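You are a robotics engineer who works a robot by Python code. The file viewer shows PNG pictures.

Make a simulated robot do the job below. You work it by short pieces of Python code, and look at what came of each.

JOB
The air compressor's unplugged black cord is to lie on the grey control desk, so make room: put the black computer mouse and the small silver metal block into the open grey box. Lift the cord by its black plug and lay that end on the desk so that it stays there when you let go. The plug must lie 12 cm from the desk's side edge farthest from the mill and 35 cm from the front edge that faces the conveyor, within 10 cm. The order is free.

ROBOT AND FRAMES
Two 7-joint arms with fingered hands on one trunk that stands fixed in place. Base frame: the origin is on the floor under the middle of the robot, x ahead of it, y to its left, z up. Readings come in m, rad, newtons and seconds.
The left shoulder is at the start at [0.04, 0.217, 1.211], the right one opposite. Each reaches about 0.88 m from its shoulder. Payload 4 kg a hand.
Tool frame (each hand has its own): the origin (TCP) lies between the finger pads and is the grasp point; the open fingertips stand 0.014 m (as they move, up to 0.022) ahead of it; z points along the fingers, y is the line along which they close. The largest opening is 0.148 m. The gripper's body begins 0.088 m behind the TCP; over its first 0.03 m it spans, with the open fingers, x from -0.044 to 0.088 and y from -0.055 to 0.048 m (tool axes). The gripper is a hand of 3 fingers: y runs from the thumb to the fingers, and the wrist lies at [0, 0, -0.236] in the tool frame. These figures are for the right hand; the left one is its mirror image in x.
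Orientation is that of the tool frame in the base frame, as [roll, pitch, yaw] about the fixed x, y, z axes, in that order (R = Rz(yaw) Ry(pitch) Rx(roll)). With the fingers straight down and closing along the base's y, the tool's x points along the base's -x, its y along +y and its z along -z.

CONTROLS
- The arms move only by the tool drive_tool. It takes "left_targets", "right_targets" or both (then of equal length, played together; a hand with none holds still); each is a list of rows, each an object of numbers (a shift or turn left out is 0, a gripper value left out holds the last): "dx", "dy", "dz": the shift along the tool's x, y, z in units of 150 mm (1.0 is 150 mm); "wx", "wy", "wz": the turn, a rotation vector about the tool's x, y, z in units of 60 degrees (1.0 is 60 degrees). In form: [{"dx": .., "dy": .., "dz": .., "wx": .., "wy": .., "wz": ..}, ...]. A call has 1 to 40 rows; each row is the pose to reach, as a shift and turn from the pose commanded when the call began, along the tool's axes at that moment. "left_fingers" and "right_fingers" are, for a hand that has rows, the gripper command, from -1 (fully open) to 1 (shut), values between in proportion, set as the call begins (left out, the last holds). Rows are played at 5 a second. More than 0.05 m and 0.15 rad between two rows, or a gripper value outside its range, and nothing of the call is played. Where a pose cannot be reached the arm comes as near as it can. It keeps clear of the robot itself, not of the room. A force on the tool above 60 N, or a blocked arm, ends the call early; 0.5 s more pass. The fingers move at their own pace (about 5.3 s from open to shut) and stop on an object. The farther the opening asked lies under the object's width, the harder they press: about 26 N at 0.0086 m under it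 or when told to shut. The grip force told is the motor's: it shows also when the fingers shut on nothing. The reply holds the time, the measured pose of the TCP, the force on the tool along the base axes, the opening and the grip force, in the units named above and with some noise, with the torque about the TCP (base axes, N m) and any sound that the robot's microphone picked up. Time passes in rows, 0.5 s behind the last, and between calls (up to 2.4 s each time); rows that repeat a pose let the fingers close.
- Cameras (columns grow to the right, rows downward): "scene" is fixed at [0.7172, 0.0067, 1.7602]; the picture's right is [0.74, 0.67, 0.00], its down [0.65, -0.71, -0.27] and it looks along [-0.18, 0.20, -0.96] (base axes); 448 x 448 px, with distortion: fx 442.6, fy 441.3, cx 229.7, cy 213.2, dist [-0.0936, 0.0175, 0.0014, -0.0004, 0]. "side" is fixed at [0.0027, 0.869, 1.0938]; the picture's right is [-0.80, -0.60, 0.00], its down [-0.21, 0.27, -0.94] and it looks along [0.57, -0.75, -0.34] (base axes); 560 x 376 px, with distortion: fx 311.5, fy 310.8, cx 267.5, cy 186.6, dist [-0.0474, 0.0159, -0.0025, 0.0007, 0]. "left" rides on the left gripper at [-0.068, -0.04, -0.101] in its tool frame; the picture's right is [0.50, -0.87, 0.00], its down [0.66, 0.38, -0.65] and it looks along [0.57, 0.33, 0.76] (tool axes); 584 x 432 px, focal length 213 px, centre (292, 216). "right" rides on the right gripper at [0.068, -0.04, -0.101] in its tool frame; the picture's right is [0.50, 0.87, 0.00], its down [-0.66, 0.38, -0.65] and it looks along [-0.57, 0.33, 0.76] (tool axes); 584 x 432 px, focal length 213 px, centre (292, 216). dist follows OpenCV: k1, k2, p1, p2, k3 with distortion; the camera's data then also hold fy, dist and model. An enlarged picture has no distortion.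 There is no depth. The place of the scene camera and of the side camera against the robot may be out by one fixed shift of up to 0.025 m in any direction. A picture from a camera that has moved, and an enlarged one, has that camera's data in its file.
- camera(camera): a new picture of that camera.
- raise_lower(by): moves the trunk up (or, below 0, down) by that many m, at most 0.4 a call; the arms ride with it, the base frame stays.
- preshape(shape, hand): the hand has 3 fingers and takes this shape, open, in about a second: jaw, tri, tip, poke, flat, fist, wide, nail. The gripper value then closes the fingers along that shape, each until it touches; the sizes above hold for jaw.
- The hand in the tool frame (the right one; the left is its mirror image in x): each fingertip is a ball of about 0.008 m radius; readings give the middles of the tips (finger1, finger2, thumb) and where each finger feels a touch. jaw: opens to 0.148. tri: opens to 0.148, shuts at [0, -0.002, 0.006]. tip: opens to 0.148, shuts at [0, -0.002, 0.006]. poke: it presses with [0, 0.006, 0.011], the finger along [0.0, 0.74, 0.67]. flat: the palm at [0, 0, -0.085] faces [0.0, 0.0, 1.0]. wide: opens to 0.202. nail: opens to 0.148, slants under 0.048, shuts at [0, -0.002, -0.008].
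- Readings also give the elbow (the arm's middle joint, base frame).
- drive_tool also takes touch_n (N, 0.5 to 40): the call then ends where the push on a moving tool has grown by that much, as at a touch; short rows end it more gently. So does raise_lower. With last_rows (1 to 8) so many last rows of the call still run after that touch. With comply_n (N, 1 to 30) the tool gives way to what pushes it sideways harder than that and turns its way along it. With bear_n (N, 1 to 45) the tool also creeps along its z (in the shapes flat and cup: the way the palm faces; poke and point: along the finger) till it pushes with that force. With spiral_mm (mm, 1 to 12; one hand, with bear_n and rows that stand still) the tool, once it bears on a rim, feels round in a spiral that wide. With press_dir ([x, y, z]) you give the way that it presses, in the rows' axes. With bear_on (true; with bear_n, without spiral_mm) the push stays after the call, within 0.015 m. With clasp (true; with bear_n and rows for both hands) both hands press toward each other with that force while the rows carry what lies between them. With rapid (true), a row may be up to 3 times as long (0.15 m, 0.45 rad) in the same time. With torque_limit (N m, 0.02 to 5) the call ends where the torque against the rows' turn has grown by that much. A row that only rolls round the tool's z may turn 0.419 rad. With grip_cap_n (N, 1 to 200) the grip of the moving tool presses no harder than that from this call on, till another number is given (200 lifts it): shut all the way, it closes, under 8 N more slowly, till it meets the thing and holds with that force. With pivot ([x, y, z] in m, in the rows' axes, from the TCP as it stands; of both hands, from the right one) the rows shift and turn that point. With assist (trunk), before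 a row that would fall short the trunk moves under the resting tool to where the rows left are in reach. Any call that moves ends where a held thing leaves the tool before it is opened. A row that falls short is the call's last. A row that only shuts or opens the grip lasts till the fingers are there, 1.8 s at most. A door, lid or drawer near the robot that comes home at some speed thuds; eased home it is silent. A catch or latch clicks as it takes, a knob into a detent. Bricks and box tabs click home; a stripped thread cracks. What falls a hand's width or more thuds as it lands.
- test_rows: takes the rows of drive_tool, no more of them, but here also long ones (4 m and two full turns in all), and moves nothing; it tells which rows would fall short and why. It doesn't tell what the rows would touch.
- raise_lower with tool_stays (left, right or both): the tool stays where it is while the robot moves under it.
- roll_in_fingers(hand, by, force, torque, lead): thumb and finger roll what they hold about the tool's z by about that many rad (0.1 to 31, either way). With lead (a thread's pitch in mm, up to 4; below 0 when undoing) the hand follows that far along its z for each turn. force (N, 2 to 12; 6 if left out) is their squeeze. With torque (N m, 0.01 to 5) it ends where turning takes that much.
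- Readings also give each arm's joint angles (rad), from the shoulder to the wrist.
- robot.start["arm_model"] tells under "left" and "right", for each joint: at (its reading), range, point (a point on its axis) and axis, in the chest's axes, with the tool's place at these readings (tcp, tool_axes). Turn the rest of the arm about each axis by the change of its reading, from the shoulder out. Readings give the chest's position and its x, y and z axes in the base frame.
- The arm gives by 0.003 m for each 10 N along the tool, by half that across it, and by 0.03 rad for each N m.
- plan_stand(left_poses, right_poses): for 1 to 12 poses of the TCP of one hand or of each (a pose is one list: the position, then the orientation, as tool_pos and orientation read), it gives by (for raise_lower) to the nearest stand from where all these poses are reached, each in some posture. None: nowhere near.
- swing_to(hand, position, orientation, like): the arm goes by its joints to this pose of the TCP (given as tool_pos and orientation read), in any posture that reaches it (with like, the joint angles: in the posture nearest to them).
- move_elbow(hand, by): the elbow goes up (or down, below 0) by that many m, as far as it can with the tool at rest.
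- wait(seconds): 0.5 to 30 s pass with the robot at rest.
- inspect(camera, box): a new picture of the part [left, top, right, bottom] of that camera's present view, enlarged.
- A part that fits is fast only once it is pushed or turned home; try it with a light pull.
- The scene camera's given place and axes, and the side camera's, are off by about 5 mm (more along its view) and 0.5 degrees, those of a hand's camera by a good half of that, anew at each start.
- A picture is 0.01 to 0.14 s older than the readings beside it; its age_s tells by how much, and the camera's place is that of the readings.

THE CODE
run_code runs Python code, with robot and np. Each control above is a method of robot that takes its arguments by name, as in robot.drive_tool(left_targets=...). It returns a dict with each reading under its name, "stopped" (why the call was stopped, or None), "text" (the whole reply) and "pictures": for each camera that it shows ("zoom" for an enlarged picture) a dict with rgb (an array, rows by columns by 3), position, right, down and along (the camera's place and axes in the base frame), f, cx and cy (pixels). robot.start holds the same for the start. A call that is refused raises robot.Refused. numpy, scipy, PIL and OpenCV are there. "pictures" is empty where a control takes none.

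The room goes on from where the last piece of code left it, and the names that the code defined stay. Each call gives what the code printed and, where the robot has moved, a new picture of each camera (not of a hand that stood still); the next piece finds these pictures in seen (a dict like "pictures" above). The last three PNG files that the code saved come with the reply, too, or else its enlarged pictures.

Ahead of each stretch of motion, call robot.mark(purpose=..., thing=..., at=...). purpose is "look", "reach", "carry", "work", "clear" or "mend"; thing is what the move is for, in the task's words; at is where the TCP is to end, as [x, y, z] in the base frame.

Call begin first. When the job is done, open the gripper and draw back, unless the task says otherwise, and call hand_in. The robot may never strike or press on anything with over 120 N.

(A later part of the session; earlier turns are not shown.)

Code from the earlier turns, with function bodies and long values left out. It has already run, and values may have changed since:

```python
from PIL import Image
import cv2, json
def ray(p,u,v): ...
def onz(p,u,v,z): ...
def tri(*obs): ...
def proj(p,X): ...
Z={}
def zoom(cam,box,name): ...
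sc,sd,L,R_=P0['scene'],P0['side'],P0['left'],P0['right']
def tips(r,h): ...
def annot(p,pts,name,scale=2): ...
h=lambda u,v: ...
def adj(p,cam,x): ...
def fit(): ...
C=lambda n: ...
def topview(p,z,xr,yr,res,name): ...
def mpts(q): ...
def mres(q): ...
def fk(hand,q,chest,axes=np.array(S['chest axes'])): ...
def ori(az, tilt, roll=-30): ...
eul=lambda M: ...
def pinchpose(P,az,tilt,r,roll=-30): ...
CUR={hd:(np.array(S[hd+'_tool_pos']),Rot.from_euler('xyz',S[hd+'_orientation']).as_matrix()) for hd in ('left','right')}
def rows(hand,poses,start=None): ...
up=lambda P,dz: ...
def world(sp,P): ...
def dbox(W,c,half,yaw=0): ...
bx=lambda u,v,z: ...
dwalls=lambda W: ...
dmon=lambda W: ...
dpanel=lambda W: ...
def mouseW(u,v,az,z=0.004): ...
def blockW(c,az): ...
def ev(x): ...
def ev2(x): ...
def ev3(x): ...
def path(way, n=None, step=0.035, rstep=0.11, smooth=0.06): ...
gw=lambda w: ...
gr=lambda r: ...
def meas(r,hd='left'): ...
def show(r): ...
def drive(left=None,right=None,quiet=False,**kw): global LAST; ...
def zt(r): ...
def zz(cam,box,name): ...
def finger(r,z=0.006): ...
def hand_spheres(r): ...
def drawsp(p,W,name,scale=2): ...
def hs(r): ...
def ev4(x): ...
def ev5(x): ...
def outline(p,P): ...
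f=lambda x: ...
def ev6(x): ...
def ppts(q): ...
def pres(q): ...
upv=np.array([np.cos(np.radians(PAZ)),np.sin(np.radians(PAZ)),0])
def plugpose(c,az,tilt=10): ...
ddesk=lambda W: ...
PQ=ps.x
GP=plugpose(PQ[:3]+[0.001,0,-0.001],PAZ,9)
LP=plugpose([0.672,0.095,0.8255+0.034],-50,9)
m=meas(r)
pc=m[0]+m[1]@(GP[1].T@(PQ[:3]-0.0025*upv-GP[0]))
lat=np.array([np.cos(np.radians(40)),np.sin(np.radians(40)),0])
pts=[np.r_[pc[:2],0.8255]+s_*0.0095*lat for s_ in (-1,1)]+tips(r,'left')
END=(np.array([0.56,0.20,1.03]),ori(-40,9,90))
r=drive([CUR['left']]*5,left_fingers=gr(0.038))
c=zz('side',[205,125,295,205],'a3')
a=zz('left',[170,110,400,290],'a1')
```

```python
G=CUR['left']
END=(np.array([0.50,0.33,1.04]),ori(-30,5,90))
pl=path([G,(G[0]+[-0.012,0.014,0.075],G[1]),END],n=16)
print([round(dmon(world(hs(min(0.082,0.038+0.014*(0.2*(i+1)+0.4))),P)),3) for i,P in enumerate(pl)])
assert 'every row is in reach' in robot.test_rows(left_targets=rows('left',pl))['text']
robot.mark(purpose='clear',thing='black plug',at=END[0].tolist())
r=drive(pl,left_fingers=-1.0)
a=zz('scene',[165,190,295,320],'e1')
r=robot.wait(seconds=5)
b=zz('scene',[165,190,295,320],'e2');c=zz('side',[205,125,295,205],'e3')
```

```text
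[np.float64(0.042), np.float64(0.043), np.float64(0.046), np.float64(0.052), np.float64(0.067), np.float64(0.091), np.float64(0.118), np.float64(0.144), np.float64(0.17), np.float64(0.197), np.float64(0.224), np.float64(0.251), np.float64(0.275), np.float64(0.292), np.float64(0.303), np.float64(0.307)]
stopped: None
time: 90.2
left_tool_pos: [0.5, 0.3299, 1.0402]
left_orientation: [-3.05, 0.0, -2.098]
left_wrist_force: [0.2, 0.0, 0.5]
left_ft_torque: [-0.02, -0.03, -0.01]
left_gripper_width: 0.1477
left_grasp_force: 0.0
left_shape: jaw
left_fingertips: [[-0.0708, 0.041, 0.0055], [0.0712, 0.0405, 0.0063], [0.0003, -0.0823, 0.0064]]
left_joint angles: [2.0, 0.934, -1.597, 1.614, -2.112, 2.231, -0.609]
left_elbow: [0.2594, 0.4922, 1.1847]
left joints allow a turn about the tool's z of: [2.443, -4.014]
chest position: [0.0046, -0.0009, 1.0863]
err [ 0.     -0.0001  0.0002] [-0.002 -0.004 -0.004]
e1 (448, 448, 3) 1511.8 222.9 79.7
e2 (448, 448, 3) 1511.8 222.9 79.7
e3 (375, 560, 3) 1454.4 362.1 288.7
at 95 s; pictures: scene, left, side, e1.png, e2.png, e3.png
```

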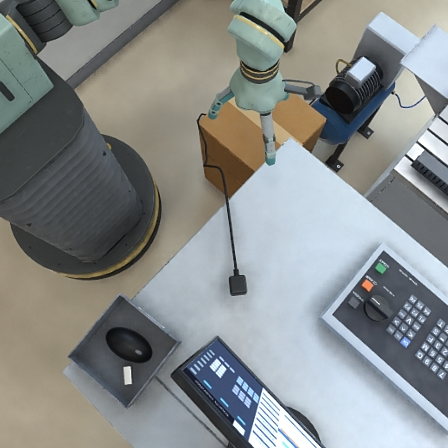

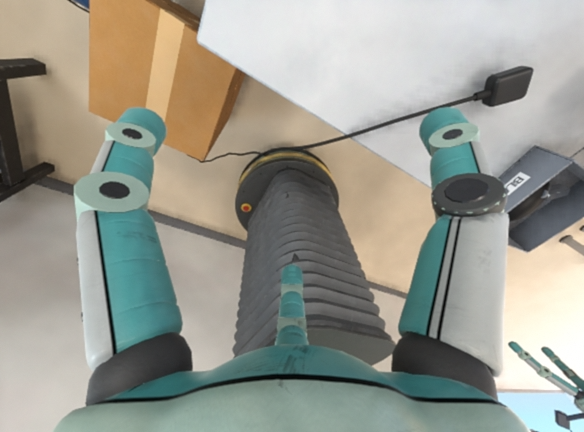

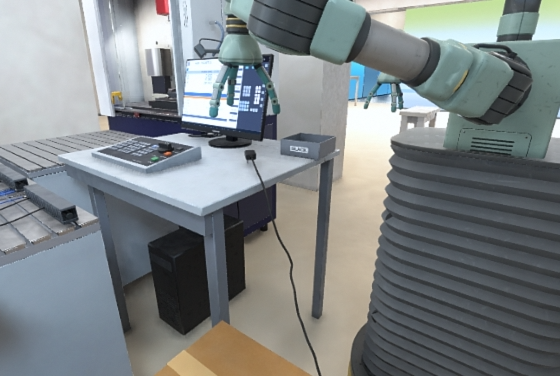

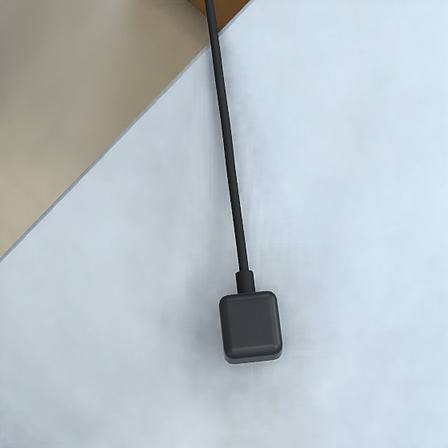

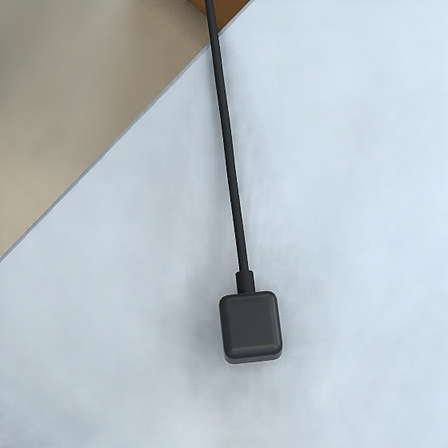

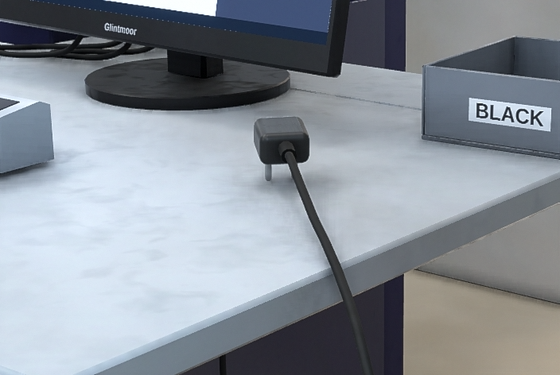

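```python
X,e=tri((C('e2'),251,322),(C('e3'),280,127));print(X,e,'from side edge',X[0]-0.521,'from front edge',0.447-X[1],'off',np.hypot(X[0]-0.641,X[1]-0.097))
g=lambda n:cv2.cvtColor(np.ascontiguousarray(Z[n]['rgb'][260:390,190:320]),cv2.COLOR_RGB2GRAY).astype(np.float32)
print('creep px',cv2.phaseCorrelate(g('e1'),g('e2')))
c=zz('scene',[50,275,200,425],'a3')
now=robot.camera(camera='scene')['pictures']['scene']['rgb']
Image.fromarray(np.hstack([sc['rgb'],now])).save('cmp.png')
```

```text
[0.6666 0.1019 0.8652] [0.0008, 0.0008] from side edge 0.14559999999999995 from front edge 0.3451 off 0.02606472712306802
creep px ((0.4942338552587131, 0.48090952502825246), 0.9990055605413491)
a3 (448, 448, 3) 1256.6 530.3 -176.3
at 95 s; pictures: a3.png, cmp.png
```

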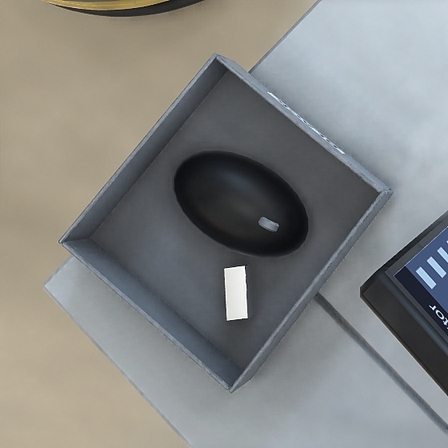

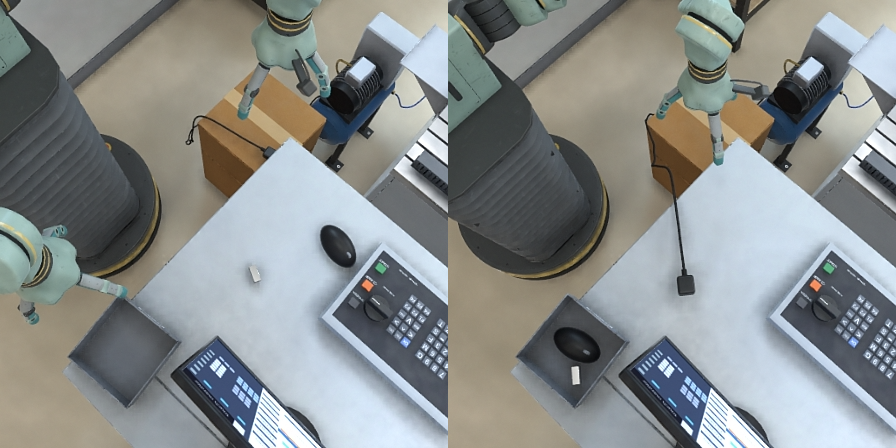

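Request:
hand_in()

```text
Handed in.
```

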